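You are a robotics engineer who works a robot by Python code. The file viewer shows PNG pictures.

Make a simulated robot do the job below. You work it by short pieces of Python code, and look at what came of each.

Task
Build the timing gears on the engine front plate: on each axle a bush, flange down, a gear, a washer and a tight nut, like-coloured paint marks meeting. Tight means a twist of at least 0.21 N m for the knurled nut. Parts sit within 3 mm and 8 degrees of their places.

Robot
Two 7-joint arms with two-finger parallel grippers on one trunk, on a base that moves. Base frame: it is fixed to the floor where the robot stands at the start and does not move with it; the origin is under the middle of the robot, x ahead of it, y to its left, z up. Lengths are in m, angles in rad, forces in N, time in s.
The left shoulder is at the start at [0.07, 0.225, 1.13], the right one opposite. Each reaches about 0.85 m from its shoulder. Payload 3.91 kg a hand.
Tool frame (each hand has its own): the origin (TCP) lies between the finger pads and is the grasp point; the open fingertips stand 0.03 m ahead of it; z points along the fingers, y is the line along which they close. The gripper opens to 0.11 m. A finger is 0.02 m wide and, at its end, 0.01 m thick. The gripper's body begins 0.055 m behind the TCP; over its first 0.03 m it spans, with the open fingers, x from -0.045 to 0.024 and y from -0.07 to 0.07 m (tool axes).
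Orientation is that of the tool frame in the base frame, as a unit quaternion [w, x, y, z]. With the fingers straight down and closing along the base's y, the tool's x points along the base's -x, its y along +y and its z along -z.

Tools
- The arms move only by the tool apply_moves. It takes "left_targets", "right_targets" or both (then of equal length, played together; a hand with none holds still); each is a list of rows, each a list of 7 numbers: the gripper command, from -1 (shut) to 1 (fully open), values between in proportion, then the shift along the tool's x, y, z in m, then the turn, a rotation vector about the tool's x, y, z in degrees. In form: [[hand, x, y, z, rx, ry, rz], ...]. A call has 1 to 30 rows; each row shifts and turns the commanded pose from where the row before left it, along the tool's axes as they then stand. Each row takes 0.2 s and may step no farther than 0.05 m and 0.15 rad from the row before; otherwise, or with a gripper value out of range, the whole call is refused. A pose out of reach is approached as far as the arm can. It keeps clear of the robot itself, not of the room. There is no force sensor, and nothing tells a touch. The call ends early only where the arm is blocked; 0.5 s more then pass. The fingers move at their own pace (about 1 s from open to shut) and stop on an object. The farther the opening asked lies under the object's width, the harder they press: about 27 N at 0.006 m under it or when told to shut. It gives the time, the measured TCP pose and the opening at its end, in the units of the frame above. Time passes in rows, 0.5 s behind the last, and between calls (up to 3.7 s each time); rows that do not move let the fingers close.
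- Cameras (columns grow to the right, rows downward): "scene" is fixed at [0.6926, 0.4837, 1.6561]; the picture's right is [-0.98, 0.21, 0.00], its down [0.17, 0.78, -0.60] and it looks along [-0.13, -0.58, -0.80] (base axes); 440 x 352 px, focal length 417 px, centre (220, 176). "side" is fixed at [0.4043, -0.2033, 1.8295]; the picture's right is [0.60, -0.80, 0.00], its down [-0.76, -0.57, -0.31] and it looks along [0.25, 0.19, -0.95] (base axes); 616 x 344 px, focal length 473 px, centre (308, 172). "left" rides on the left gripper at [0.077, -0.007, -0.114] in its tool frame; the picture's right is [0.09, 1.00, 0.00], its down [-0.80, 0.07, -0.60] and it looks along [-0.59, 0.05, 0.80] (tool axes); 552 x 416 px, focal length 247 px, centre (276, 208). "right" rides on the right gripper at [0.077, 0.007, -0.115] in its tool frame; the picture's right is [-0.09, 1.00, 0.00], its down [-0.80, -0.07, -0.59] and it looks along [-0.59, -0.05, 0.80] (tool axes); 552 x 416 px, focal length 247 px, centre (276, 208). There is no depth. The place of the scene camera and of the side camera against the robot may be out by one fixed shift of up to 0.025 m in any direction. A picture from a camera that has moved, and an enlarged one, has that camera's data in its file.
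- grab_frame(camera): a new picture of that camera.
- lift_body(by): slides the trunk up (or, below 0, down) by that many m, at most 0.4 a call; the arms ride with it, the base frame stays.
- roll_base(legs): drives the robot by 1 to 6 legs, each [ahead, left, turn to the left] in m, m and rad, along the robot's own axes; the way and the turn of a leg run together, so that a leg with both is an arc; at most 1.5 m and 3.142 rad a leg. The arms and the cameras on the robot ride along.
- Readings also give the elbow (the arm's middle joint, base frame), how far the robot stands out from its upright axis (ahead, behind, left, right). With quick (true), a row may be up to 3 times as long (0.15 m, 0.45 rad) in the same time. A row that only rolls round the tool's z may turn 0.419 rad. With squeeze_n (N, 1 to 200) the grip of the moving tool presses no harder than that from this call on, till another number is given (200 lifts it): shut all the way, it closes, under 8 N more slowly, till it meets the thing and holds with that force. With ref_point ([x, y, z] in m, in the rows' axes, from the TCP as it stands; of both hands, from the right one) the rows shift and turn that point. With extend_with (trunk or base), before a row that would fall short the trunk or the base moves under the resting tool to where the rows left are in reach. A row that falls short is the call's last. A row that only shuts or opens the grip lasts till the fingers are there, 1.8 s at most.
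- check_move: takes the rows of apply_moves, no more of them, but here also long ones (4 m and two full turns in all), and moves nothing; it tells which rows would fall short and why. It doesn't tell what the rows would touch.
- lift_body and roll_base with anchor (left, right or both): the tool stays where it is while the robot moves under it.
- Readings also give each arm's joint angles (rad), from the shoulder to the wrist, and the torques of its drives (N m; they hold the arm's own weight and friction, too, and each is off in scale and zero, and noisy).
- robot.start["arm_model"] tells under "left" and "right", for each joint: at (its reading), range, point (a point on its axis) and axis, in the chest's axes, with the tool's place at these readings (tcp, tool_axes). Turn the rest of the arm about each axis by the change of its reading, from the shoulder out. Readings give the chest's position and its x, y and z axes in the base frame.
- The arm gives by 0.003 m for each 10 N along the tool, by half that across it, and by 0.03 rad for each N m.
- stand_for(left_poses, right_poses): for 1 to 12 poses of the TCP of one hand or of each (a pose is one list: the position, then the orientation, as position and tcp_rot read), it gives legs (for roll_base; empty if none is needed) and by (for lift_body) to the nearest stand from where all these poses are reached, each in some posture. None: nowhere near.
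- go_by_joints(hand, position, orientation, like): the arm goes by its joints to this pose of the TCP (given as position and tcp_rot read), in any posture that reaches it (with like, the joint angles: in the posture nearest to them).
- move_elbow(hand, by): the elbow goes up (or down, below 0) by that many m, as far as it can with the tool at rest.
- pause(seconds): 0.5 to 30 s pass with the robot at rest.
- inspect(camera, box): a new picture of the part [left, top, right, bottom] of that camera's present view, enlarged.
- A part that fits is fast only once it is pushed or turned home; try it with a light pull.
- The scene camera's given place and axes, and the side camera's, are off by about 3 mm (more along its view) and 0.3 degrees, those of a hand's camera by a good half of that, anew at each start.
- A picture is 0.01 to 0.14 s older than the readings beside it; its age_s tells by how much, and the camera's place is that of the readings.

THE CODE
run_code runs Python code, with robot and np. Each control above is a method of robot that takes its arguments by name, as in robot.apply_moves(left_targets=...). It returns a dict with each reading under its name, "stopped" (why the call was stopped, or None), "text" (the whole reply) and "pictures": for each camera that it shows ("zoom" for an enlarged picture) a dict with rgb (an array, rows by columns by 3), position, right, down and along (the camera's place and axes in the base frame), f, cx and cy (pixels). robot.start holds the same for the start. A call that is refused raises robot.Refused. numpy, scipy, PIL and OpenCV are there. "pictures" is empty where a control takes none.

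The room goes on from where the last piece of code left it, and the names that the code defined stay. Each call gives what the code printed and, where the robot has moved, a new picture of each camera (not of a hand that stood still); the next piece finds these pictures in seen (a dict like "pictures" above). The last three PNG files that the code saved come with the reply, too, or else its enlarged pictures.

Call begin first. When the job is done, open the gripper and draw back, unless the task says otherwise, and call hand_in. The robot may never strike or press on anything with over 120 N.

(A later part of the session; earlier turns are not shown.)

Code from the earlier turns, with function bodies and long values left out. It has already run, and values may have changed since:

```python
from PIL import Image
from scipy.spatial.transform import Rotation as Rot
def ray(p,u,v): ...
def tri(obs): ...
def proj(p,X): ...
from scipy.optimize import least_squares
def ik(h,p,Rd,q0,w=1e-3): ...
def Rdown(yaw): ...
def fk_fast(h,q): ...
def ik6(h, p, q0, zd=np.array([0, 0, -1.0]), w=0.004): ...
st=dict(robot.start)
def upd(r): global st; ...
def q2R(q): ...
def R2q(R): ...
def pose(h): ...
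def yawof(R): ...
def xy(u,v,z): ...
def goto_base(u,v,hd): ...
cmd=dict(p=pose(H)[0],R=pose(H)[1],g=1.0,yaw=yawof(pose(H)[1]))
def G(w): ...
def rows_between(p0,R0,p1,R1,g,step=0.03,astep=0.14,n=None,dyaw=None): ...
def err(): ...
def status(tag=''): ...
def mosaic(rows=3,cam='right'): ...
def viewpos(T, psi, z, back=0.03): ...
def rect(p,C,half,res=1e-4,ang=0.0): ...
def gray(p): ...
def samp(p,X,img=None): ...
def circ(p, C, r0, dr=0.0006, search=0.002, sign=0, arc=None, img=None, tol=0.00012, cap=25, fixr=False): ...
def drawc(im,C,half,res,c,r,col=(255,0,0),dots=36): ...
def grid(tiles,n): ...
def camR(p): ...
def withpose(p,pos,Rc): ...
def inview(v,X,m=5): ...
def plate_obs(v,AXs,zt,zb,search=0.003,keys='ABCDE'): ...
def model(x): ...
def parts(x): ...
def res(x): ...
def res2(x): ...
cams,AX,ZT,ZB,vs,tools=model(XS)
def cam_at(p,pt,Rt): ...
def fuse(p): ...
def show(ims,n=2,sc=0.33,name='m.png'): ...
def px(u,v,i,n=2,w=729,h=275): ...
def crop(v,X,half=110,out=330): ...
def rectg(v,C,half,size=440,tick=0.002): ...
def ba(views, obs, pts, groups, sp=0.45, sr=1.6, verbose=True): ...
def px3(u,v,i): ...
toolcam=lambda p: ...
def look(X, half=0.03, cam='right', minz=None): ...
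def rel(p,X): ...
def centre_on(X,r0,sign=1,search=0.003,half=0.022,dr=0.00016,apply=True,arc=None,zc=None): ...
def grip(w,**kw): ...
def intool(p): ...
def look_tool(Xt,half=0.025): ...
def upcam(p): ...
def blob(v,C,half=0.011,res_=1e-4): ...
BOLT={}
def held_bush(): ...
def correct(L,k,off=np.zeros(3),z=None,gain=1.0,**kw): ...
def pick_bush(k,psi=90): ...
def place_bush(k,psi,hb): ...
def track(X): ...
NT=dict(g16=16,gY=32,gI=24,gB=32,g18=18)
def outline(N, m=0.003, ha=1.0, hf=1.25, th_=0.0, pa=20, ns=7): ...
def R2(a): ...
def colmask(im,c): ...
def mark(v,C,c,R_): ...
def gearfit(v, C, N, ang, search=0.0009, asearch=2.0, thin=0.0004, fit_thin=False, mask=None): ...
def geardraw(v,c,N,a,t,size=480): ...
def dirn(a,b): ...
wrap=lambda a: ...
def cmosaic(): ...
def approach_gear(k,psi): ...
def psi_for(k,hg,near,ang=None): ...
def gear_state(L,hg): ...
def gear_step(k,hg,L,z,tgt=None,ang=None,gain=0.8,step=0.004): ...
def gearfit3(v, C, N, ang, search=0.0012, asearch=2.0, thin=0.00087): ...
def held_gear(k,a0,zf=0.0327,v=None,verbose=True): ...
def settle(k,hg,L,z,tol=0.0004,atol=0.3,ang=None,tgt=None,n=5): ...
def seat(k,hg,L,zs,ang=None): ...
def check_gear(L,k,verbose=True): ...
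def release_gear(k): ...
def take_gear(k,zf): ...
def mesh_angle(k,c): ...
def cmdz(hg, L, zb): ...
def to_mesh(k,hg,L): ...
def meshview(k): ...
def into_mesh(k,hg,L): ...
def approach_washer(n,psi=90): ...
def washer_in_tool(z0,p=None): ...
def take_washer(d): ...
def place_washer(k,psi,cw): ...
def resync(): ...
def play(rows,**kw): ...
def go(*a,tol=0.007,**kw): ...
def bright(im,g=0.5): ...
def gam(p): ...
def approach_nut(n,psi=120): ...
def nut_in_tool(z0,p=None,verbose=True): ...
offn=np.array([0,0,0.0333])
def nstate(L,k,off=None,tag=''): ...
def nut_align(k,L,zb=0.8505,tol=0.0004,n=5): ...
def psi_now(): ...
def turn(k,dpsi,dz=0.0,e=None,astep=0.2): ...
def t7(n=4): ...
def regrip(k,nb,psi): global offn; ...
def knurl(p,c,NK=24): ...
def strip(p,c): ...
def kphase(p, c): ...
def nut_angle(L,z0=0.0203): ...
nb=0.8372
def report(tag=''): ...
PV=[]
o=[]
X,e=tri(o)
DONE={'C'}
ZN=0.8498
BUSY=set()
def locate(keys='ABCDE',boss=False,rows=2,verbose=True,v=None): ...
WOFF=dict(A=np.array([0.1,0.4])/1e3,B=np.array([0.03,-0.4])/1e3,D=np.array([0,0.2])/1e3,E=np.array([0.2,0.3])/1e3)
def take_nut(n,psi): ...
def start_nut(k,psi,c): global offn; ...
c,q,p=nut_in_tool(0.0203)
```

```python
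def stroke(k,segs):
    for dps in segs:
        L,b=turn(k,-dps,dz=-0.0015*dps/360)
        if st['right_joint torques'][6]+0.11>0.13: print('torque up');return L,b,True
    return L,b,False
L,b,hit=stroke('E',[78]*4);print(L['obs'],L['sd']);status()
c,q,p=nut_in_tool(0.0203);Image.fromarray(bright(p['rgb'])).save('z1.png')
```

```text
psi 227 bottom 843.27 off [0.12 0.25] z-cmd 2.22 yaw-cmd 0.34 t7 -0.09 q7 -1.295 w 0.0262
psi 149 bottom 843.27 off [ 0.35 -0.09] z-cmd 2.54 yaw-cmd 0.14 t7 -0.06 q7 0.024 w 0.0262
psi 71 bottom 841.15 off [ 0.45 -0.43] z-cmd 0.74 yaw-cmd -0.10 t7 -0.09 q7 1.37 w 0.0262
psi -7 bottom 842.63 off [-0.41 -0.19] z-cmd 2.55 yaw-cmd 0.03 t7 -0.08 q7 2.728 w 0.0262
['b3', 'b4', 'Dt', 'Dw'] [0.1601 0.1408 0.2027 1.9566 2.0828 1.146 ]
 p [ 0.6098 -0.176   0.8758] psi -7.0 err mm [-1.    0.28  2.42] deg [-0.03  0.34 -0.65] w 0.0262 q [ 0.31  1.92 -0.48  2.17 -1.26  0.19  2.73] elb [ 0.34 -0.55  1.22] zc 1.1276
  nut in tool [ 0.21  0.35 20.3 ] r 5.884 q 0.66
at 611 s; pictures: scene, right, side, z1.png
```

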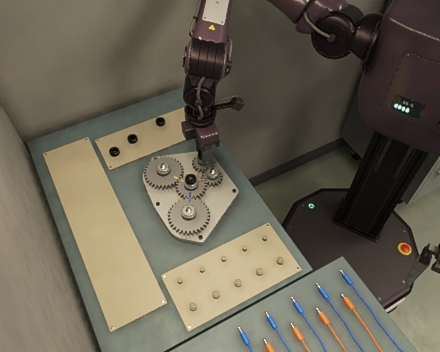

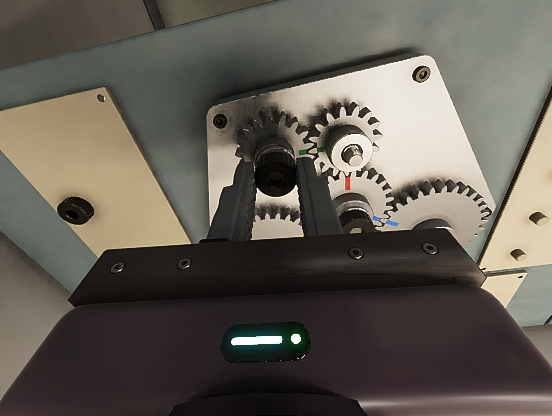

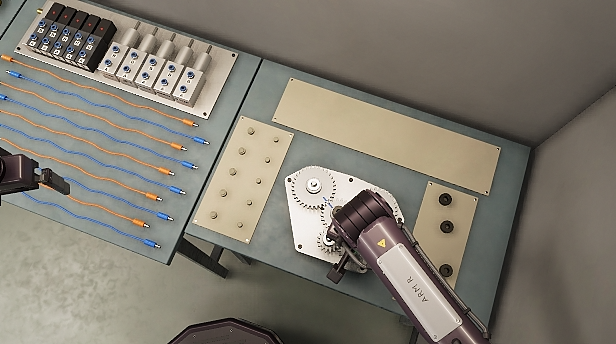

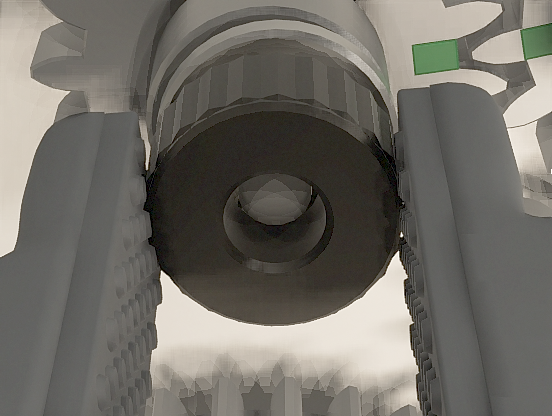

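```python
def regrip(k,nb,psi):
    global offn
    grip(0.038)
    go(psi=psi,astep=0.38,verbose=False,tol=0.01);L=locate(verbose=False)
    dd=L['tool'][0]-cmd['p']
    if np.linalg.norm(dd)>0.001 and len(L['obs'])>=2: cmd['p']=L['tool'][0].copy();L=locate(verbose=False)
    offn=np.array([0,0,0.0333])
    for i in range(4):
        pt,Rt=L['tool'];b=pt+Rt@offn;e=np.r_[AX[k],nb]-b
        if np.linalg.norm(e[:2])<0.0005 and abs(e[2])<0.0007: break
        assert np.linalg.norm(e)<0.006
        go(cmd['p']+0.7*e,verbose=False);L=locate(verbose=False)
    grip(0.0);L=locate(verbose=False);assert 0.024<st['right_gripper_width']<0.028
    offn=np.array([0,0,L['tool'][0][2]-nb])
    return L,nstate(L,k,tag='regrip (%.1f, drift %s, %d marks)'%(offn[2]*1e3,np.round(dd*1e3,1),len(L['obs'])))
def run_down(k,nb,psi0):
    while nb>0.8368:
        L,b=regrip(k,max(nb,0.8372),psi0)
        for dps in ([104]*3 if nb>0.839 else [52]*6):
            dz=-0.0015*dps/360;go(cmd['p']+[0,0,dz if nb>0.8372 else 0],psi=psi_now()-dps,astep=0.14999,verbose=False);nb+=dz
            tq=st['right_joint torques'][6]+0.11
            if tq>0.12 or nb<0.8366: print('  torque %.2f at nb %.2f psi %.0f'%(tq,nb*1e3,psi_now()));return nb
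        L=locate(verbose=False);nstate(L,k,tag='  end of stroke, expect %.2f;'%(nb*1e3))
    return nb
def tighten(k,psi0,need=9):
    L,b=regrip(k,0.8372,psi0);base=t7(5);a0=nut_angle(L)[0];slip=0;log=[];tot=0
    while slip<need and psi_now()>psi0-300:
        go(psi=psi_now()-6.5,verbose=False);tq=st['right_joint torques'][6]+0.125
        c,q,p=nut_in_tool(0.0203,verbose=False);a=(kphase(p,c)[0]+np.degrees(cmd['yaw']))%15
        adv=(a0-a+3.5)%15-3.5;a0=a;tot+=adv;log.append((round(float(adv),1),round(tq,2)))
        slip=slip+1 if adv<2.5 else 0
    print('base',round(base,3),'advance,torque:',log);print('nut advanced %.0f deg, slid steps %d, top torque %.2f'%(tot,slip,max(l[1] for l in log)))
    L=locate(verbose=False);nstate(L,k);return slip>=need
nb=run_down('E',0.84263,305);print(nb)
```

```text
regrip (33.2, drift [ 0.1 -1.2  1.7], 4 marks) bottom 842.63 off [-0.33  0.07] z-cmd 0.23 yaw-cmd -0.48 t7 -0.11 q7 -2.58 w 0.0257
  end of stroke, expect 841.33; bottom 841.48 off [-0.44 -0.2 ] z-cmd 0.39 yaw-cmd -0.21 t7 -0.05 q7 2.726 w 0.0255
regrip (33.6, drift [0.2 1.  0.8], 4 marks) bottom 841.33 off [-0.46  0.2 ] z-cmd 0.51 yaw-cmd -0.27 t7 -0.15 q7 -2.581 w 0.0259
  end of stroke, expect 840.03; bottom 840.27 off [-0.5  -0.25] z-cmd 0.74 yaw-cmd -0.20 t7 -0.09 q7 2.724 w 0.0258
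regrip (34.0, drift [0.1 0.3 1.5], 4 marks) bottom 840.03 off [-0.32  0.08] z-cmd 0.81 yaw-cmd -0.36 t7 -0.17 q7 -2.578 w 0.026
  end of stroke, expect 838.73; bottom 838.76 off [-0.34 -0.18] z-cmd 0.84 yaw-cmd -0.29 t7 -0.09 q7 2.728 w 0.026
regrip (33.7, drift [-0.  -0.3  1.7], 4 marks) bottom 838.73 off [-0.3   0.08] z-cmd -0.02 yaw-cmd -0.29 t7 -0.12 q7 -2.571 w 0.0256
  torque 0.26 at nb 837.86 psi 97
0.8378633333333338
at 670 s; pictures: scene, right, side, 3374_zoom.png, 3375_zoom.png, 3376_zoom.png
```

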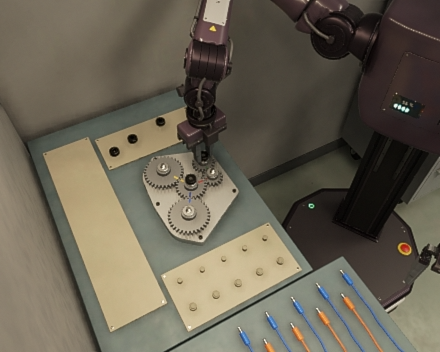

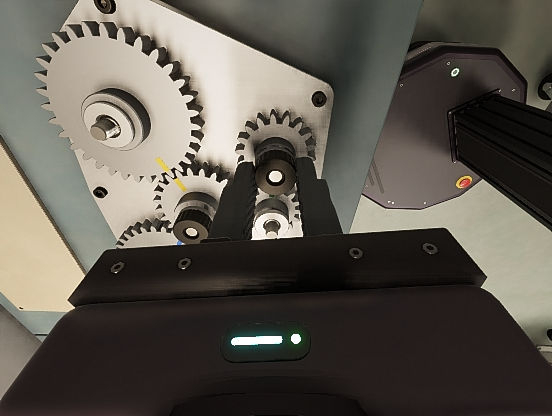

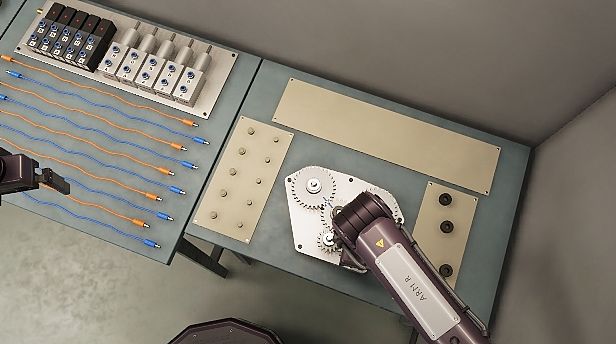

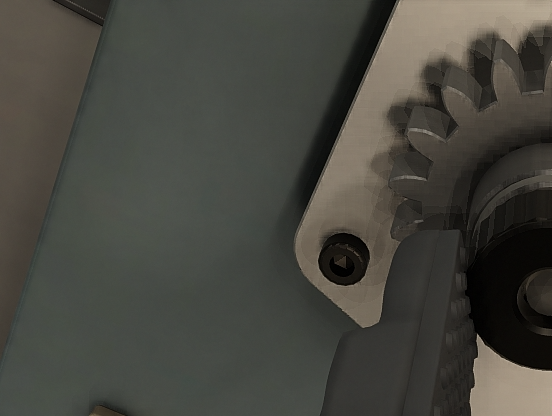

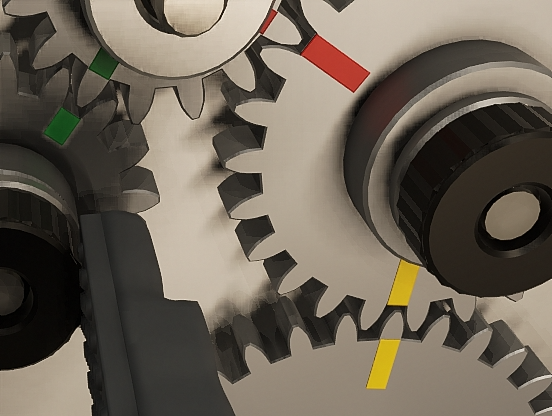

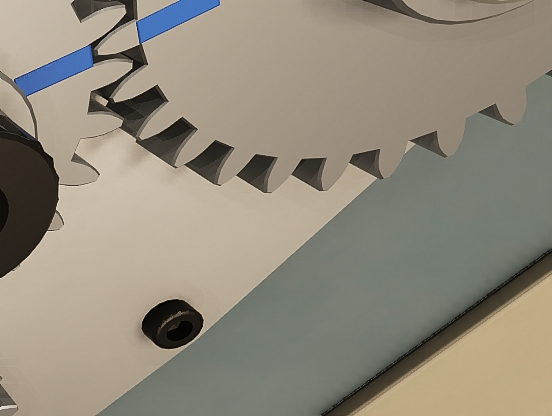

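```python
ok=tighten('E',300);print(ok)
c,q,p=nut_in_tool(0.0203);Image.fromarray(bright(p['rgb'])).save('z1.png')
```

```text
regrip (33.6, drift [-0.6  0.4  1.6], 4 marks) bottom 837.20 off [ 0.31 -0.41] z-cmd -0.45 yaw-cmd -0.29 t7 -0.08 q7 -2.499 w 0.0258
base -0.1 advance,torque: [(0.9, 0.15), (-0.3, 0.14), (0.5, 0.14), (2.6, 0.23), (5.0, 0.21), (1.9, 0.21), (0.7, 0.15), (0.0, 0.1), (-0.3, -0.01), (1.3, 0.23), (1.6, 0.21), (0.3, 0.2), (-0.1, 0.12), (0.8, 0.1)]
nut advanced 15 deg, slid steps 9, top torque 0.23
 bottom 836.86 off [0.14 0.33] z-cmd -0.79 yaw-cmd 0.90 t7 -0.03 q7 -0.986 w 0.0257
True
  nut in tool [-0.01  0.13 20.3 ] r 6.141 q 0.75
at 684 s; pictures: scene, right, side, z1.png
```

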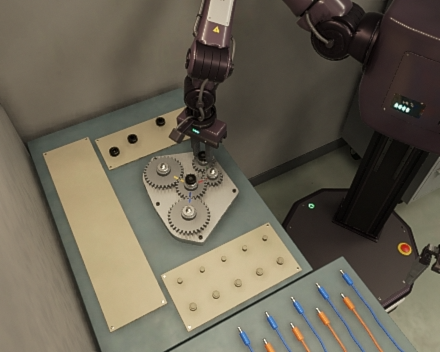

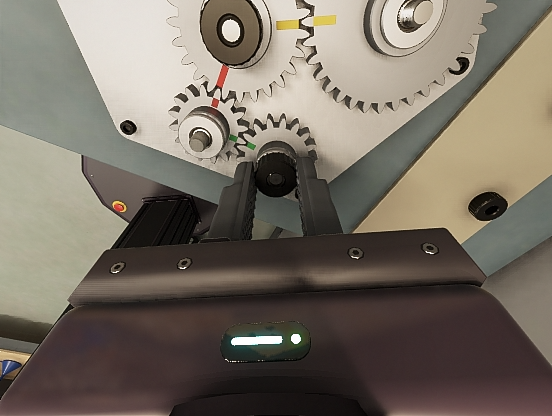

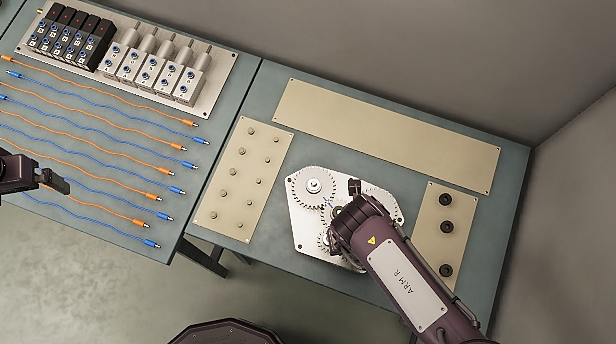

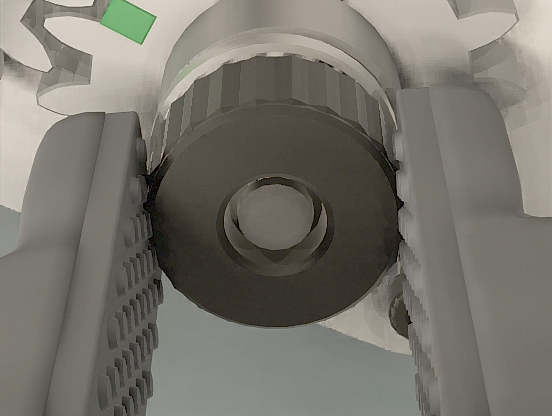

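```python
def finish(k,n=16,dps=11.5):
    c,q,p=nut_in_tool(0.0203,verbose=False);a0=(kphase(p,c)[0]+np.degrees(cmd['yaw']))%15;log=[];tot=0
    for i in range(n):
        if st['right_joint angles'][6]>2.6: break
        go(psi=psi_now()-dps,astep=0.3,verbose=False);tq=st['right_joint torques'][6]+0.125
        c,q,p=nut_in_tool(0.0203,verbose=False);a=(kphase(p,c)[0]+np.degrees(cmd['yaw']))%15
        adv=(a0-a+2.5)%15-2.5;a0=a;tot+=adv;log.append((round(float(adv),1),round(tq,2)))
    print(log);print('nut advanced %.0f deg, top torque %.2f'%(tot,max(l[1] for l in log)),'nut in tool',np.round(c*1e3,2))
finish('E')
```

```text
[(0.5, 0.17), (0.9, 0.14), (0.7, 0.17), (-0.1, 0.18), (0.5, 0.12), (0.3, 0.23), (0.4, 0.17), (-0.1, 0.04), (0.3, 0.17), (0.1, 0.17), (0.7, 0.14), (0.6, 0.18), (0.2, 0.1), (0.2, 0.17), (0.6, 0.2), (-0.4, 0.07)]
nut advanced 6 deg, top torque 0.23 nut in tool [ 0.1   0.12 20.3 ]
at 693 s; pictures: scene, right, side, 3489_zoom.png, 3491_zoom.png, 3493_zoom.png
```

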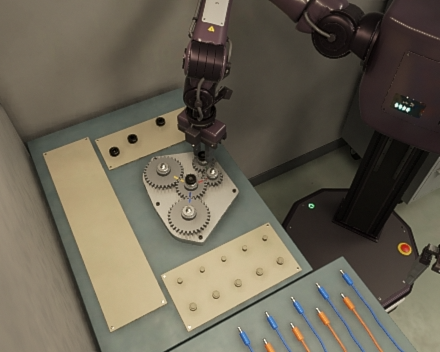

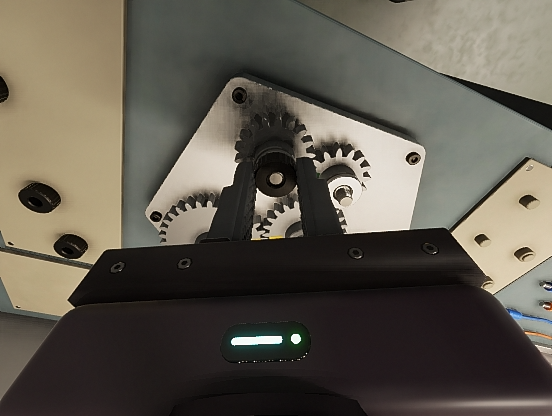

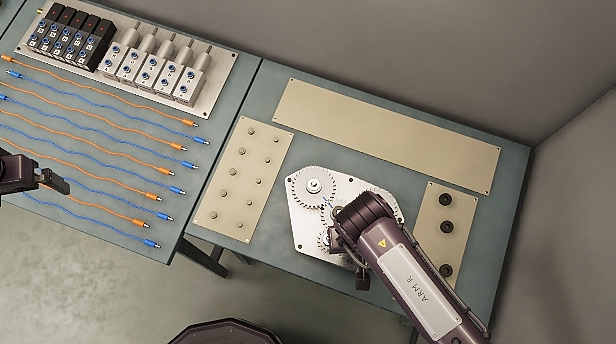

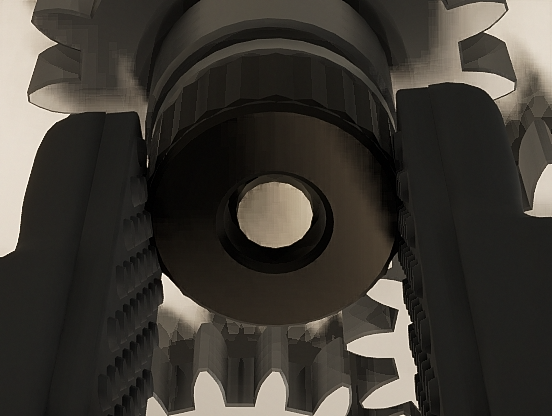

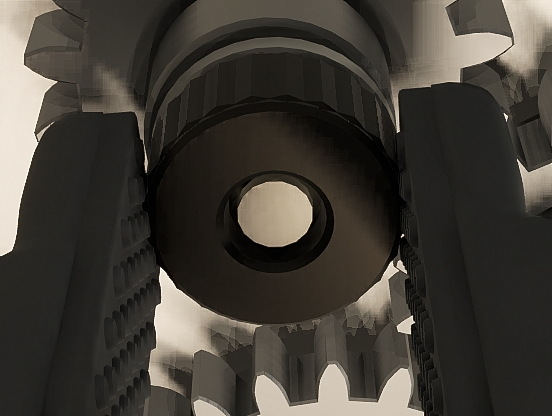

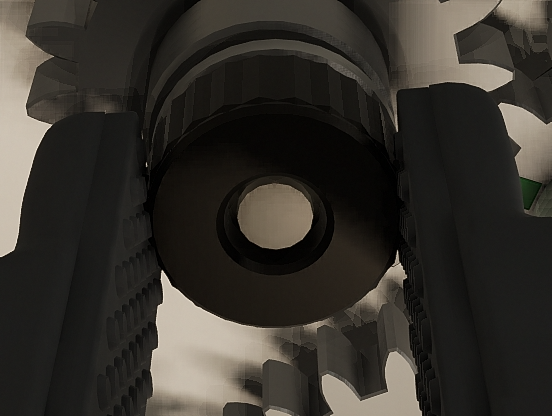

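```python
L,b=regrip('E',0.8372,215)
z0c=cmd['p'][2];z0t=L['tool'][0][2];q0=np.array(st['right_joint angles']);tq0=np.array(st['right_joint torques'])
def force_z():
    P_,R_,pts,axs=fk_fast('right',np.array(st['right_joint angles']))
    J=np.vstack([np.cross(axs,P_-pts).T,axs.T]);d=np.array(st['right_joint torques'])-tq0
    wgt=1/np.array([0.4,0.4,0.2,0.2,0.05,0.05,0.03])
    return np.linalg.lstsq((J.T*wgt[:,None])[:,:3],d*wgt,rcond=None)[0]
for dz in (0.002,0.004,0.006,0.0075):
    go(np.r_[cmd['p'][:2],z0c+dz],verbose=False,tol=0.012)
    m=mosaic(2);v=cam_at(m,*L['tool']);v['tool']=L['tool'];L2=locate(v=v,verbose=False)
    c,q,p=nut_in_tool(0.0203,verbose=False)
    print('cmd +%.1f'%(dz*1e3),'tool +%.2f'%((L2['tool'][0][2]-z0t)*1e3),'force',np.round(force_z(),1),'nut x %.2f'%(c[0]*1e3))
    if L2['tool'][0][2]-z0t>0.0012: break
go(np.r_[cmd['p'][:2],z0c+max(0,L2['tool'][0][2]-z0t)],verbose=False,tol=0.012);status()
```

```text
regrip (33.3, drift [-0.  -0.  -0.8], 6 marks) bottom 837.20 off [0.15 0.2 ] z-cmd -0.77 yaw-cmd -0.49 t7 -0.17 q7 -1.044 w 0.0259
cmd +2.0 tool +0.02 force [-1.2 -0.2  5.4] nut x 0.11
cmd +4.0 tool +0.02 force [-1.2 -1.6  8.8] nut x 0.11
cmd +6.0 tool +0.04 force [-2.5 -1.3 14.8] nut x 0.12
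cmd +7.5 tool +0.14 force [-3.3 -0.8 17.8] nut x 0.19
 p [ 0.6109 -0.1759  0.8711] psi 215.0 err mm [ 0.67  0.68 -0.28] deg [ 0.21  0.1  -0.62] w 0.0261 q [ 0.02  2.22 -0.44  2.21 -0.86  0.3  -1.04] elb [ 0.35 -0.5   1.31] zc 1.1293
at 699 s; pictures: scene, right, side, 3551_zoom.png, 3552_zoom.png, 3553_zoom.png
```

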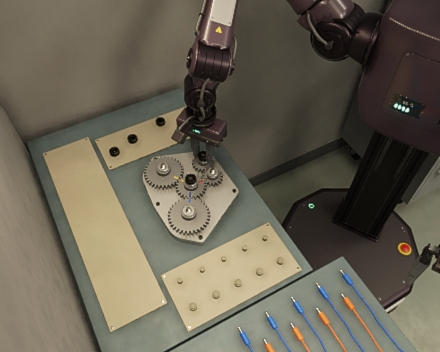

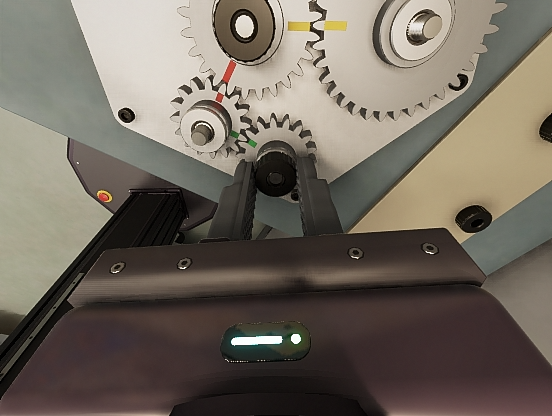

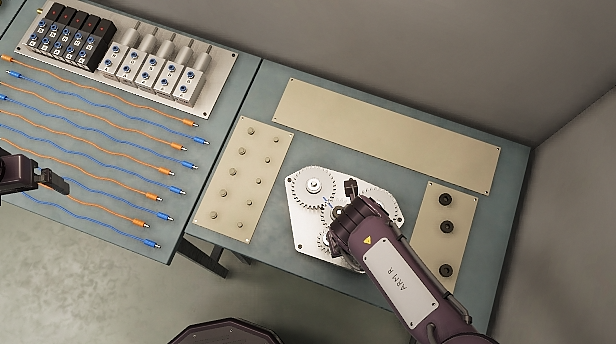

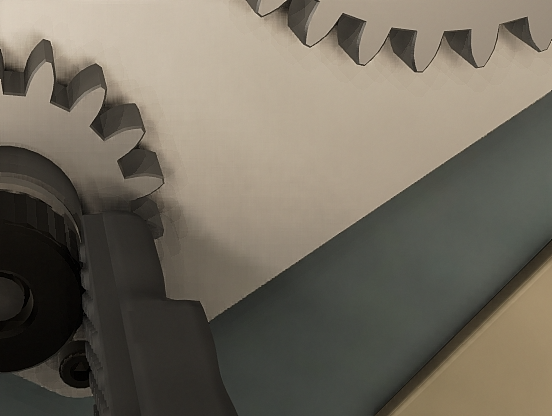

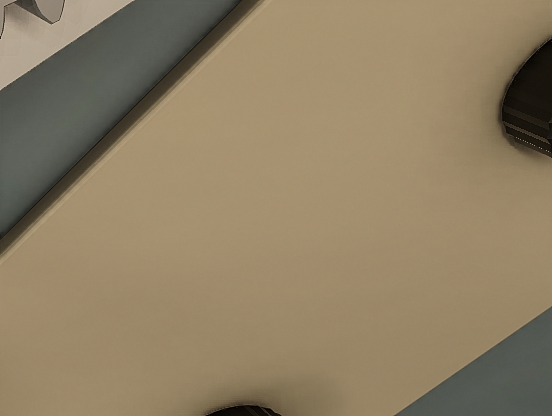

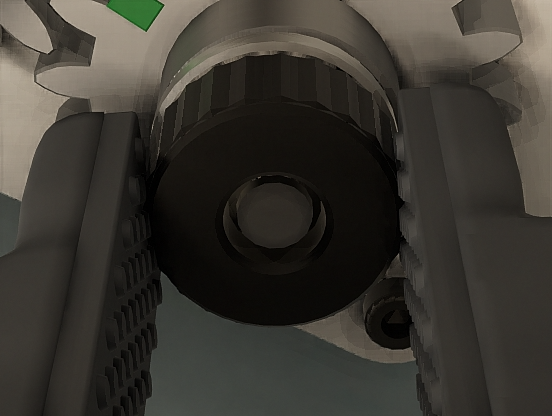

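```python
def leave(k):
    grip(0.04);go(np.r_[cmd['p'][:2],0.91],step=0.012,verbose=False);DONE.add(k);BUSY.clear()
    L=locate()
    if np.linalg.norm(L['tool'][0]-cmd['p'])>0.001 and len(L['obs'])>=3: cmd['p']=L['tool'][0].copy()
    return L
L=leave('E')
c,p=take_nut(4,200)
L,b=start_nut('D',315,c);b0=b.copy()
L,b,hit=stroke('D',[78]*4);print(L['obs'],L['sd'],'advance',(b0[2]-b[2])*1e3);status()
c,q,p=nut_in_tool(0.0203);Image.fromarray(bright(p['rgb'])).save('z1.png')
```

```text
locate ['b3', 'b4', 'Bt', 'Bw', 'Cn', 'Dt', 'Dw', 'En'] max res 1.0 tool-cmd mm [ 0.25 -0.71 -0.62] deg [ 0.05  0.11 -0.49] sd [0.1  0.1  0.1  1.31 1.26 0.45]
seen [ 700.63 -367.6   800.1 ] r 6.155 q 0.96 in tool [ 1.57 -1.77 39.8 ]
  nut in tool [-0.45  0.41 20.3 ] r 6.210 q 0.93
width 0.0256
  nut in tool [-1.71  0.   20.3 ] r 6.076 q 0.68
locate ['b3', 'b4', 'At', 'Aw'] max res 1.1 tool-cmd mm [ 0.47 -0.44 -0.55] deg [ 0.04  0.13 -0.42] sd [0.22 0.15 0.16 1.56 2.39 0.9 ]
 bottom 856.15 off [ 1.9  -1.22] z-cmd -0.55 yaw-cmd -0.42 t7 -0.06 q7 -2.62 w 0.0256
 bottom 850.77 off [ 0.63 -0.36] z-cmd -0.28 yaw-cmd -0.56 t7 -0.12 q7 -2.611 w 0.0256
 bottom 850.55 off [ 0.37 -0.33] z-cmd -0.23 yaw-cmd -0.57 t7 -0.1 q7 -2.611 w 0.0256
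 bottom 850.55 off [ 0.37 -0.33] z-cmd -0.23 yaw-cmd -0.57 t7 -0.1 q7 -2.611 w 0.0256
847.0 bottom 846.87 off [0.02 0.37] z-cmd -0.36 yaw-cmd -0.52 t7 -0.16 q7 -2.609 w 0.0256
844.5 bottom 844.13 off [0.28 0.05] z-cmd -0.60 yaw-cmd -0.51 t7 -0.15 q7 -2.608 w 0.0256
842.5 bottom 843.20 off [ 0.37 -0.29] z-cmd 0.46 yaw-cmd -0.54 t7 -0.08 q7 -2.608 w 0.0256
841.0 bottom 841.58 off [ 0.7  -0.41] z-cmd 0.34 yaw-cmd -0.49 t7 -0.15 q7 -2.608 w 0.0256
839.8 bottom 841.59 off [ 0.71 -0.4 ] z-cmd 1.56 yaw-cmd -0.50 t7 -0.14 q7 -2.608 w 0.0256
psi 237 bottom 841.16 off [-0.11 -0.78] z-cmd 1.45 yaw-cmd 0.49 t7 -0.09 q7 -1.311 w 0.0255
psi 159 bottom 840.99 off [-0.66  0.05] z-cmd 1.62 yaw-cmd 0.47 t7 -0.12 q7 0.009 w 0.0255
psi 81 bottom 840.69 off [-0.06  0.8 ] z-cmd 1.64 yaw-cmd -0.15 t7 -0.05 q7 1.365 w 0.0255
psi 3 bottom 840.12 off [0.99 0.15] z-cmd 1.39 yaw-cmd 0.45 t7 -0.04 q7 2.721 w 0.0255
['b3', 'b4', 'En'] [0.184  0.1571 0.1922 2.0673 2.3415 1.2507] advance 1.4668427531057127
 p [ 0.5955 -0.1271  0.874 ] psi 3.0 err mm [ 1.53 -0.55  1.97] deg [-0.02  0.11 -0.13] w 0.0255 q [-0.13  1.93 -0.04  2.19 -1.22  0.18  2.72] elb [ 0.38 -0.53  1.23] zc 1.132
  nut in tool [-1.64  0.23 20.3 ] r 5.955 q 0.64
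at 726 s; pictures: scene, right, side, z1.png
```

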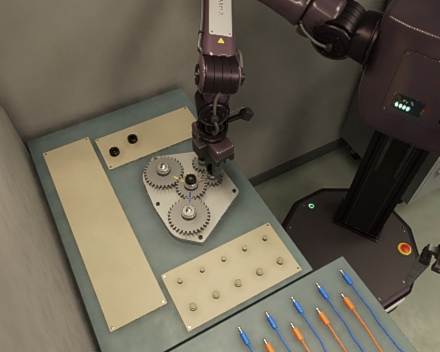

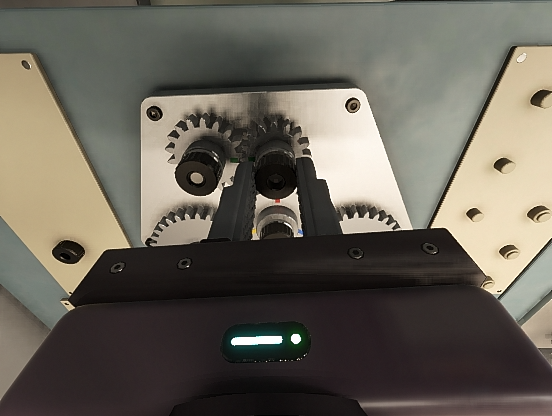

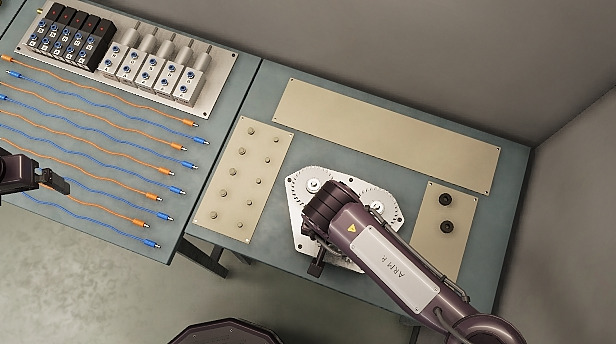

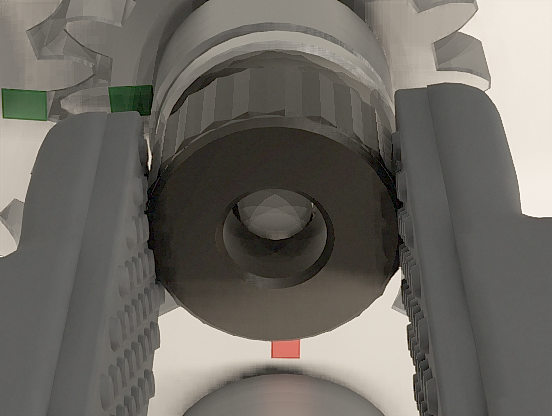

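```python
def nut_height(L,k,z0):
    G_=gam(L);X=np.r_[AX[k],z0]
    f=circ(L,X,0.00612,search=0.003,fixr=True,img=G_);f=circ(L,f[0],0.00612,dr=0.0,search=0.0003,img=G_)
    o,d=ray(L,*proj(L,f[0]));t=((AX[k]-o[:2])@d[:2])/(d[:2]@d[:2]);P_=o+t*d
    print('  nut top z %.2f sideways %.2f r %.2f q %.2f'%(P_[2]*1e3,np.linalg.norm(P_[:2]-AX[k])*1e3,f[1]*1e3,f[2]));return P_[2]
ztop=nut_height(L,'D',0.854);nb=ztop-0.013+0.0004
nb=run_down('D',nb,315);print(nb)
ok=tighten('D',312);print(ok);finish('D')
L=leave('D');nut_height(L,'D',ZN);show([L],1,0.6)
```

```text
nut top z 854.50 sideways 0.14 r 6.18 q 0.82
regrip (33.5, drift [ 0.9 -1.   0.9], 3 marks) bottom 841.90 off [ 0.37 -0.35] z-cmd -0.30 yaw-cmd -0.24 t7 -0.11 q7 -2.609 w 0.0261
  end of stroke, expect 840.60; bottom 841.05 off [0.51 0.07] z-cmd 0.16 yaw-cmd -0.04 t7 -0.12 q7 2.719 w 0.026
regrip (33.6, drift [-0.7 -0.   1.2], 3 marks) bottom 840.60 off [-0.04 -0.08] z-cmd -0.18 yaw-cmd -0.23 t7 -0.13 q7 -2.602 w 0.0256
  end of stroke, expect 839.30; bottom 839.65 off [ 0.04 -0.14] z-cmd 0.18 yaw-cmd 0.05 t7 -0.12 q7 2.719 w 0.0253
regrip (33.5, drift [0.4 0.1 1.2], 3 marks) bottom 839.30 off [-0.28  0.12] z-cmd -0.23 yaw-cmd -0.26 t7 -0.09 q7 -2.597 w 0.0258
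  end of stroke, expect 838.00; bottom 838.30 off [-0.35 -0.22] z-cmd 0.07 yaw-cmd -0.20 t7 -0.08 q7 2.712 w 0.0257
regrip (33.3, drift [-0.2 -0.1  1.1], 2 marks) bottom 838.00 off [ 0.27 -0.53] z-cmd 0.75 yaw-cmd -0.17 t7 -0.11 q7 -2.601 w 0.0258
  torque 0.13 at nb 837.13 psi 107
0.8371298341998205
regrip (33.3, drift [0.5 0.8 0.6], 3 marks) bottom 837.20 off [ 0.28 -0.2 ] z-cmd 0.56 yaw-cmd -0.21 t7 -0.1 q7 -2.545 w 0.0255
base -0.118 advance,torque: [(6.4, 0.2), (6.4, 0.21), (5.9, 0.21), (0.3, 0.17), (0.3, 0.17), (-0.0, 0.08), (0.4, 0.15), (4.2, 0.28), (5.6, 0.24), (0.5, 0.17), (0.6, 0.2), (-0.4, 0.08), (0.2, 0.18), (1.0, 0.27), (0.1, 0.23), (0.6, 0.14), (-0.1, 0.07), (0.2, 0.17)]
nut advanced 32 deg, slid steps 9, top torque 0.28
 bottom 837.01 off [-0.2  -0.12] z-cmd 0.37 yaw-cmd 0.09 t7 0.05 q7 -0.595 w 0.0253
True
[(1.1, 0.17), (0.5, 0.07), (1.2, 0.23), (0.0, 0.17), (-0.7, -0.02), (1.2, 0.18), (0.8, 0.12), (-0.5, 0.12), (0.7, 0.17), (0.5, 0.07), (0.1, 0.21), (-0.2, 0.14), (0.6, 0.07), (1.2, 0.24), (-0.5, 0.1), (0.3, 0.1)]
nut advanced 7 deg, top torque 0.24 nut in tool [-0.9   0.11 20.3 ]
locate ['b3', 'b4', 'Dn', 'En'] max res 0.8 tool-cmd mm [-0.49 -0.65  0.65] deg [-0.27  0.05 -0.68] sd [0.23 0.18 0.26 1.87 2.15 1.36]
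  nut top z 849.72 sideways 0.07 r 6.15 q 1.00
at 815 s; pictures: scene, right, side, m.png
```

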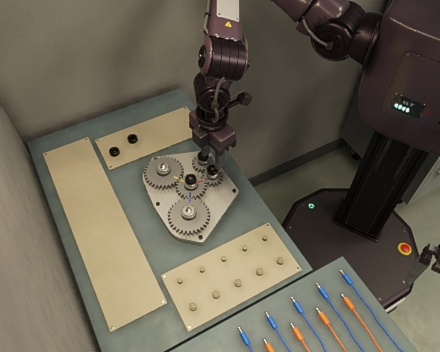

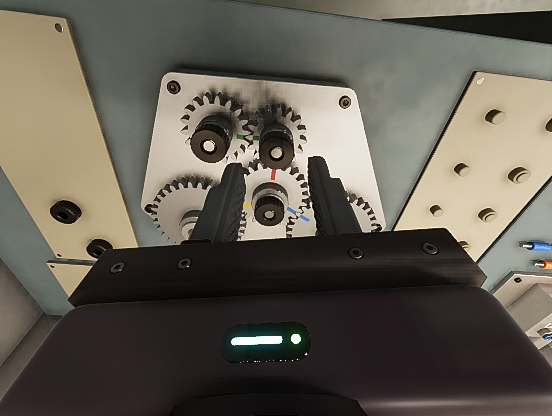

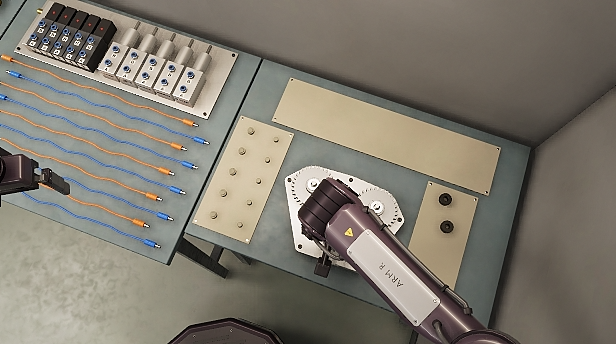

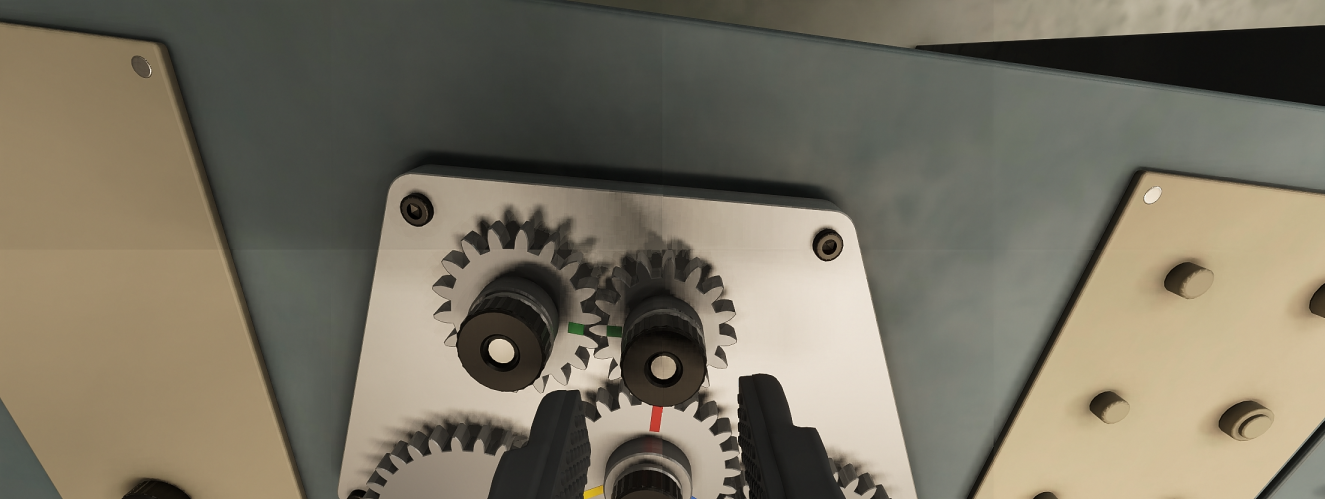

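```python
go(xy(0.60,-0.40,0.915),psi=100,verbose=False)
c,p=take_nut(2,150)
L,b=start_nut('A',312,c);b0=b.copy()
L,b,hit=stroke('A',[78]*4);print(L['obs'],L['sd'],'advance',(b0[2]-b[2])*1e3);status()
ztop=nut_height(L,'A',0.8545)
c,q,p=nut_in_tool(0.0203);Image.fromarray(bright(p['rgb'])).save('z1.png')
```

```text
seen [ 784.67 -319.65  800.1 ] r 5.942 q 0.59 in tool [ 0.94 -0.41 40.23]
  nut in tool [ 0.27 -0.64 20.3 ] r 6.147 q 0.83
width 0.0261
  nut in tool [-0.83  0.01 20.3 ] r 6.015 q 0.68
locate ['b3', 'Dn'] max res 0.5 tool-cmd mm [1.83 0.26 0.34] deg [ 0.07 -0.04 -0.42] sd [0.41 0.49 0.47 2.42 2.69 3.33]
locate ['b3', 'Dn'] max res 0.4 tool-cmd mm [ 0.07 -0.02 -0.02] deg [ 0.06 -0.02 -0.45] sd [0.38 0.47 0.45 2.42 2.47 3.13]
 bottom 857.02 off [ 2.63 -0.15] z-cmd -0.02 yaw-cmd -0.45 t7 -0.1 q7 -2.562 w 0.0261
 bottom 850.70 off [ 0.33 -0.26] z-cmd 0.18 yaw-cmd -0.58 t7 -0.14 q7 -2.552 w 0.0261
 bottom 850.70 off [ 0.33 -0.26] z-cmd 0.18 yaw-cmd -0.58 t7 -0.14 q7 -2.552 w 0.0261
847.0 bottom 847.38 off [0.58 0.17] z-cmd 0.56 yaw-cmd -0.52 t7 -0.12 q7 -2.55 w 0.0261
844.5 bottom 844.90 off [ 0.23 -0.12] z-cmd 0.58 yaw-cmd -0.60 t7 -0.16 q7 -2.546 w 0.0261
842.5 bottom 842.85 off [ 0.55 -0.25] z-cmd 0.52 yaw-cmd -0.54 t7 -0.05 q7 -2.546 w 0.0261
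841.0 bottom 842.78 off [ 0.56 -0.39] z-cmd 1.96 yaw-cmd -0.57 t7 -0.11 q7 -2.545 w 0.0261
psi 234 bottom 841.65 off [ 0.01 -0.39] z-cmd 1.15 yaw-cmd -0.08 t7 -0.07 q7 -1.283 w 0.0261
psi 156 bottom 841.85 off [-0.76  0.15] z-cmd 1.68 yaw-cmd 0.12 t7 -0.08 q7 0.021 w 0.0261
psi 78 bottom 841.35 off [0.01 0.52] z-cmd 1.51 yaw-cmd -0.32 t7 -0.06 q7 1.391 w 0.0261
psi 0 bottom 840.79 off [ 0.66 -0.05] z-cmd 1.27 yaw-cmd 0.39 t7 -0.12 q7 2.744 w 0.0261
['Bt', 'Bw', 'Cn'] [0.2127 0.2066 0.5103 2.1908 2.3665 0.994 ] advance 1.995599802056991
 p [ 0.6735 -0.0288  0.875 ] psi 0.0 err mm [0.21 0.15 2.18] deg [-0.02  0.11 -0.48] w 0.0261 q [-0.85  2.15  0.62  1.75 -1.19  0.31  2.74] elb [ 0.46 -0.44  1.24] zc 1.1292
  nut top z 854.58 sideways 0.15 r 6.00 q 0.68
  nut in tool [-0.65  0.02 20.3 ] r 6.024 q 0.64
at 846 s; pictures: scene, right, side, z1.png
```

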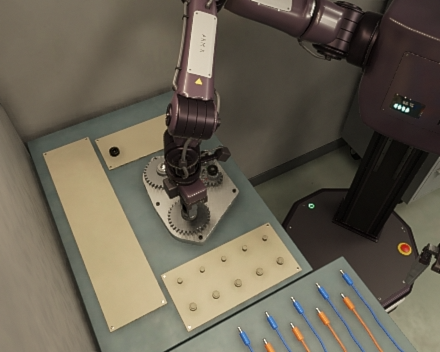

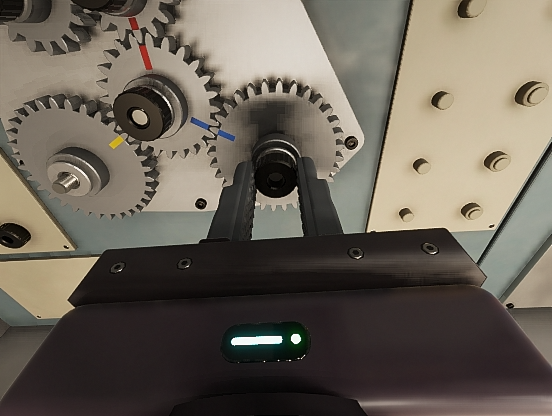

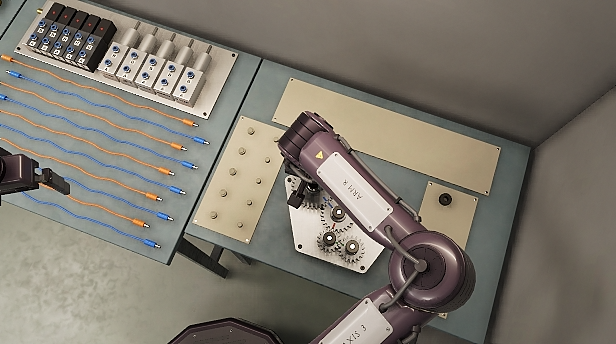

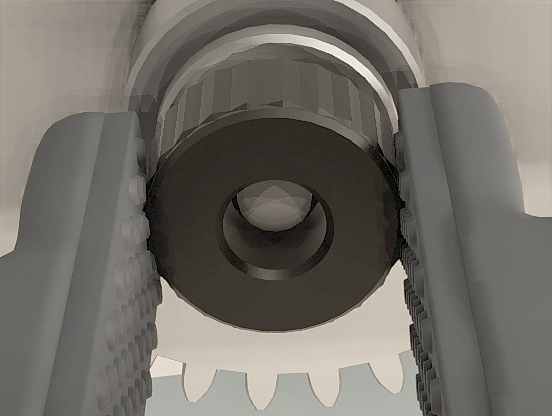

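```python
nb=run_down('A',0.8545-0.013+0.0004,312);print(nb)
ok=tighten('A',312);print(ok);finish('A')
L=leave('A');nut_height(L,'A',ZN);show([L],1,0.6)
```

```text
regrip (32.6, drift [-0.4 -0.8  2. ], 2 marks) bottom 841.90 off [-0.54  0.37] z-cmd -0.52 yaw-cmd -0.51 t7 -0.1 q7 -2.546 w 0.0256
  end of stroke, expect 840.60; bottom 839.89 off [-0.5  -0.31] z-cmd -1.23 yaw-cmd -0.40 t7 -0.12 q7 2.738 w 0.0256
regrip (33.4, drift [-0.3  0.1  1.4], 2 marks) bottom 840.60 off [ 0.28 -0.12] z-cmd -0.18 yaw-cmd -0.49 t7 -0.15 q7 -2.543 w 0.026
  end of stroke, expect 839.30; bottom 838.60 off [0.38 0.06] z-cmd -0.89 yaw-cmd 0.01 t7 -0.11 q7 2.74 w 0.0259
regrip (33.2, drift [ 0.3 -0.1  0.9], 2 marks) bottom 839.30 off [-0.12  0.04] z-cmd 0.97 yaw-cmd -0.42 t7 -0.14 q7 -2.571 w 0.0259
  end of stroke, expect 838.00; bottom 837.53 off [-0.16 -0.28] z-cmd 0.50 yaw-cmd 0.04 t7 -0.07 q7 2.744 w 0.0257
regrip (33.5, drift [-0.1  1.1  2.7], 2 marks) bottom 838.00 off [-0.16  0.15] z-cmd -0.10 yaw-cmd -0.41 t7 -0.11 q7 -2.555 w 0.0256
  torque 0.18 at nb 836.92 psi 52
0.8369166666666672
regrip (34.0, drift [-0.4 -0.1  0.4], 2 marks) bottom 837.20 off [-0.07  0.13] z-cmd 0.39 yaw-cmd -0.27 t7 -0.13 q7 -2.56 w 0.0259
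base -0.112 advance,torque: [(-0.3, 0.05), (1.4, 0.26), (0.8, 0.27), (0.4, 0.21), (1.0, 0.12), (-1.0, 0.02), (1.0, 0.23), (-0.1, 0.26), (0.5, 0.17)]
nut advanced 4 deg, slid steps 9, top torque 0.27
 bottom 836.64 off [-0.37  0.2 ] z-cmd -0.17 yaw-cmd 0.07 t7 0.05 q7 -1.62 w 0.026
True
[(6.8, 0.05), (1.2, 0.23), (1.0, 0.12), (-0.9, 0.15), (1.2, 0.21), (-0.4, 0.04), (1.4, 0.23), (0.4, 0.17), (-0.7, 0.04), (1.8, 0.23), (0.4, 0.12), (-0.8, 0.14), (0.2, 0.17), (0.7, 0.1), (0.6, 0.27), (-0.3, 0.2)]
nut advanced 13 deg, top torque 0.27 nut in tool [-1.14  0.13 20.3 ]
locate ['b1', 'b3', 'An', 'Cn'] max res 0.7 tool-cmd mm [ 0.43 -0.95  0.  ] deg [ 0.01 -0.12 -0.47] sd [0.13 0.14 0.19 1.6  1.17 0.68]
  nut top z 849.62 sideways 0.02 r 6.15 q 0.90
at 930 s; pictures: scene, right, side, m.png
```

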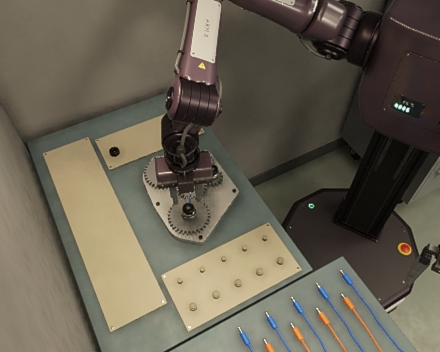

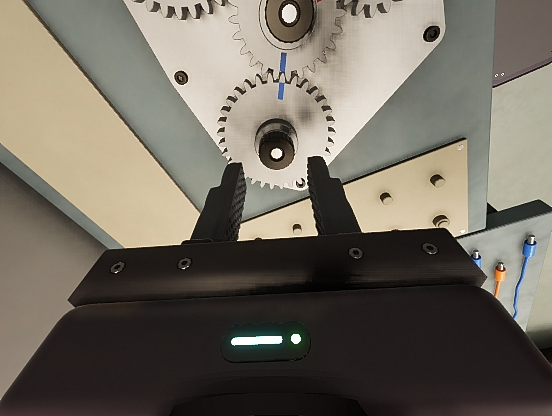

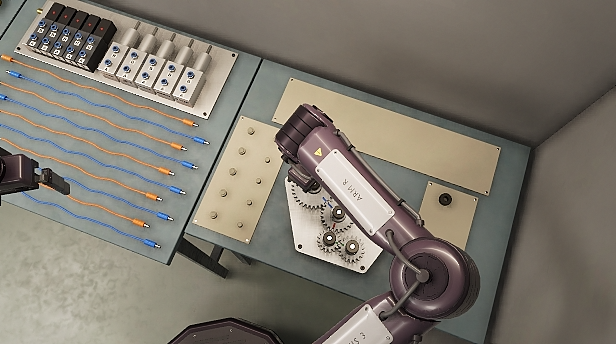

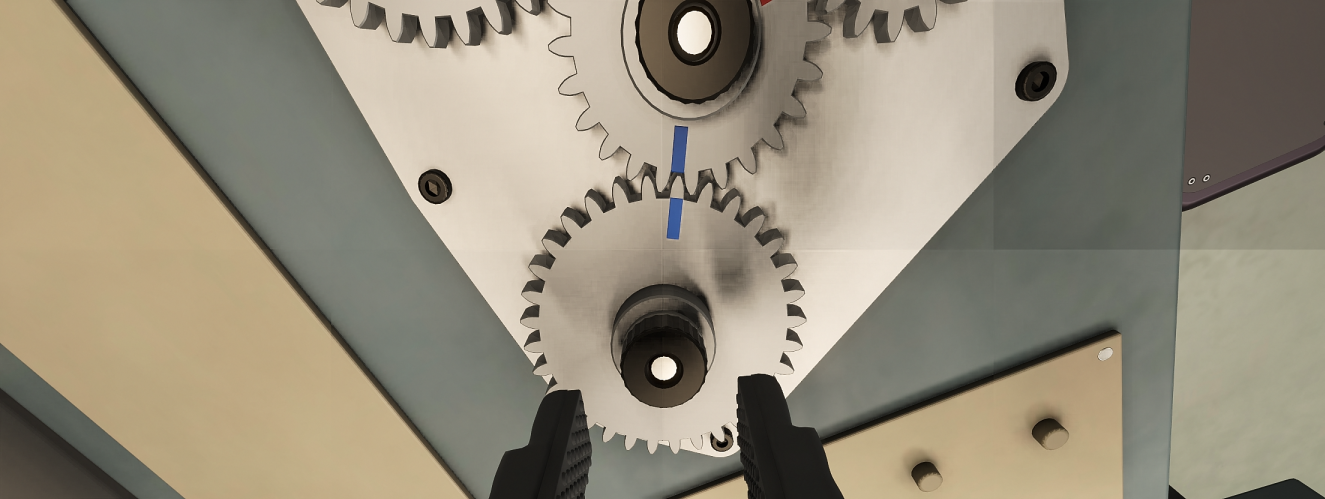

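```python
c,p=take_nut(1,150)
L,b=start_nut('B',292,c);b0=b.copy()
L,b,hit=stroke('B',[77]*4);print(L['obs'],L['sd'],'advance',(b0[2]-b[2])*1e3);status()
ztop=nut_height(L,'B',0.8545)
c,q,p=nut_in_tool(0.0203);Image.fromarray(bright(p['rgb'])).save('z1.png')
```

```text
seen [ 838.21 -283.08  800.1 ] r 5.916 q 0.63 in tool [ 2.98 -1.57 39.73]
  nut in tool [-1.63  0.13 20.3 ] r 6.027 q 0.63
  nut in tool [-0.34 -0.39 20.3 ] r 6.030 q 0.67
width 0.0256
  nut in tool [-0.47  0.04 20.3 ] r 6.015 q 0.67
locate ['b1', 'Cn'] max res 0.2 tool-cmd mm [-1.42 -0.02 -0.71] deg [ 0.04  0.17 -0.42] sd [0.17 0.19 0.43 2.52 2.43 1.71]
locate ['b1', 'Cn'] max res 0.2 tool-cmd mm [-0.03 -0.02 -0.09] deg [ 0.06  0.15 -0.43] sd [0.16 0.18 0.42 2.43 2.41 1.68]
 bottom 855.90 off [-1.24 -0.38] z-cmd -0.09 yaw-cmd -0.43 t7 -0.13 q7 -2.475 w 0.0256
 bottom 850.82 off [-0.48 -0.22] z-cmd 0.23 yaw-cmd -0.50 t7 -0.08 q7 -2.471 w 0.0256
 bottom 850.15 off [0.61 0.24] z-cmd -0.12 yaw-cmd -0.51 t7 -0.11 q7 -2.471 w 0.0256
 bottom 851.11 off [-0.31 -0.13] z-cmd 0.49 yaw-cmd -0.48 t7 -0.13 q7 -2.471 w 0.0254
 bottom 851.11 off [-0.31 -0.13] z-cmd 0.49 yaw-cmd -0.48 t7 -0.13 q7 -2.471 w 0.0254
847.0 bottom 847.27 off [-0.77 -0.53] z-cmd 0.76 yaw-cmd -0.48 t7 -0.14 q7 -2.471 w 0.0254
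844.5 bottom 844.68 off [-0.03  0.13] z-cmd 0.67 yaw-cmd -0.52 t7 -0.04 q7 -2.47 w 0.0254
842.5 bottom 842.98 off [-0.09 -0.24] z-cmd 0.97 yaw-cmd -0.51 t7 -0.09 q7 -2.468 w 0.0252
841.0 bottom 842.49 off [ 0.13 -0.35] z-cmd 1.98 yaw-cmd -0.56 t7 -0.14 q7 -2.468 w 0.0253
psi 215 bottom 840.74 off [-0.74 -0.03] z-cmd 0.55 yaw-cmd -0.19 t7 -0.07 q7 -1.267 w 0.0253
psi 138 bottom 841.31 off [-0.85  0.84] z-cmd 1.44 yaw-cmd -0.20 t7 -0.11 q7 -0.016 w 0.0253
psi 61 bottom 841.46 off [0.02 0.41] z-cmd 1.91 yaw-cmd -0.20 t7 -0.11 q7 1.319 w 0.0253
psi -16 bottom 840.55 off [0.22 0.02] z-cmd 1.32 yaw-cmd -0.16 t7 -0.1 q7 2.648 w 0.0253
['b1', 'Cn'] [0.127  0.231  0.5344 2.3521 2.3074 1.9915] advance 1.941890803082491
 p [ 0.7147 -0.1697  0.8749] psi -16.0 err mm [ 0.4  -1.06  2.37] deg [-0.23  0.23 -0.71] w 0.0253 q [-0.31  1.87  0.09  1.73 -1.3   0.25  2.65] elb [ 0.39 -0.53  1.21] zc 1.1287
  nut top z 853.41 sideways 0.01 r 6.16 q 0.93
  nut in tool [-0.38  0.09 20.3 ] r 6.012 q 0.66
at 957 s; pictures: scene, right, side, z1.png
```

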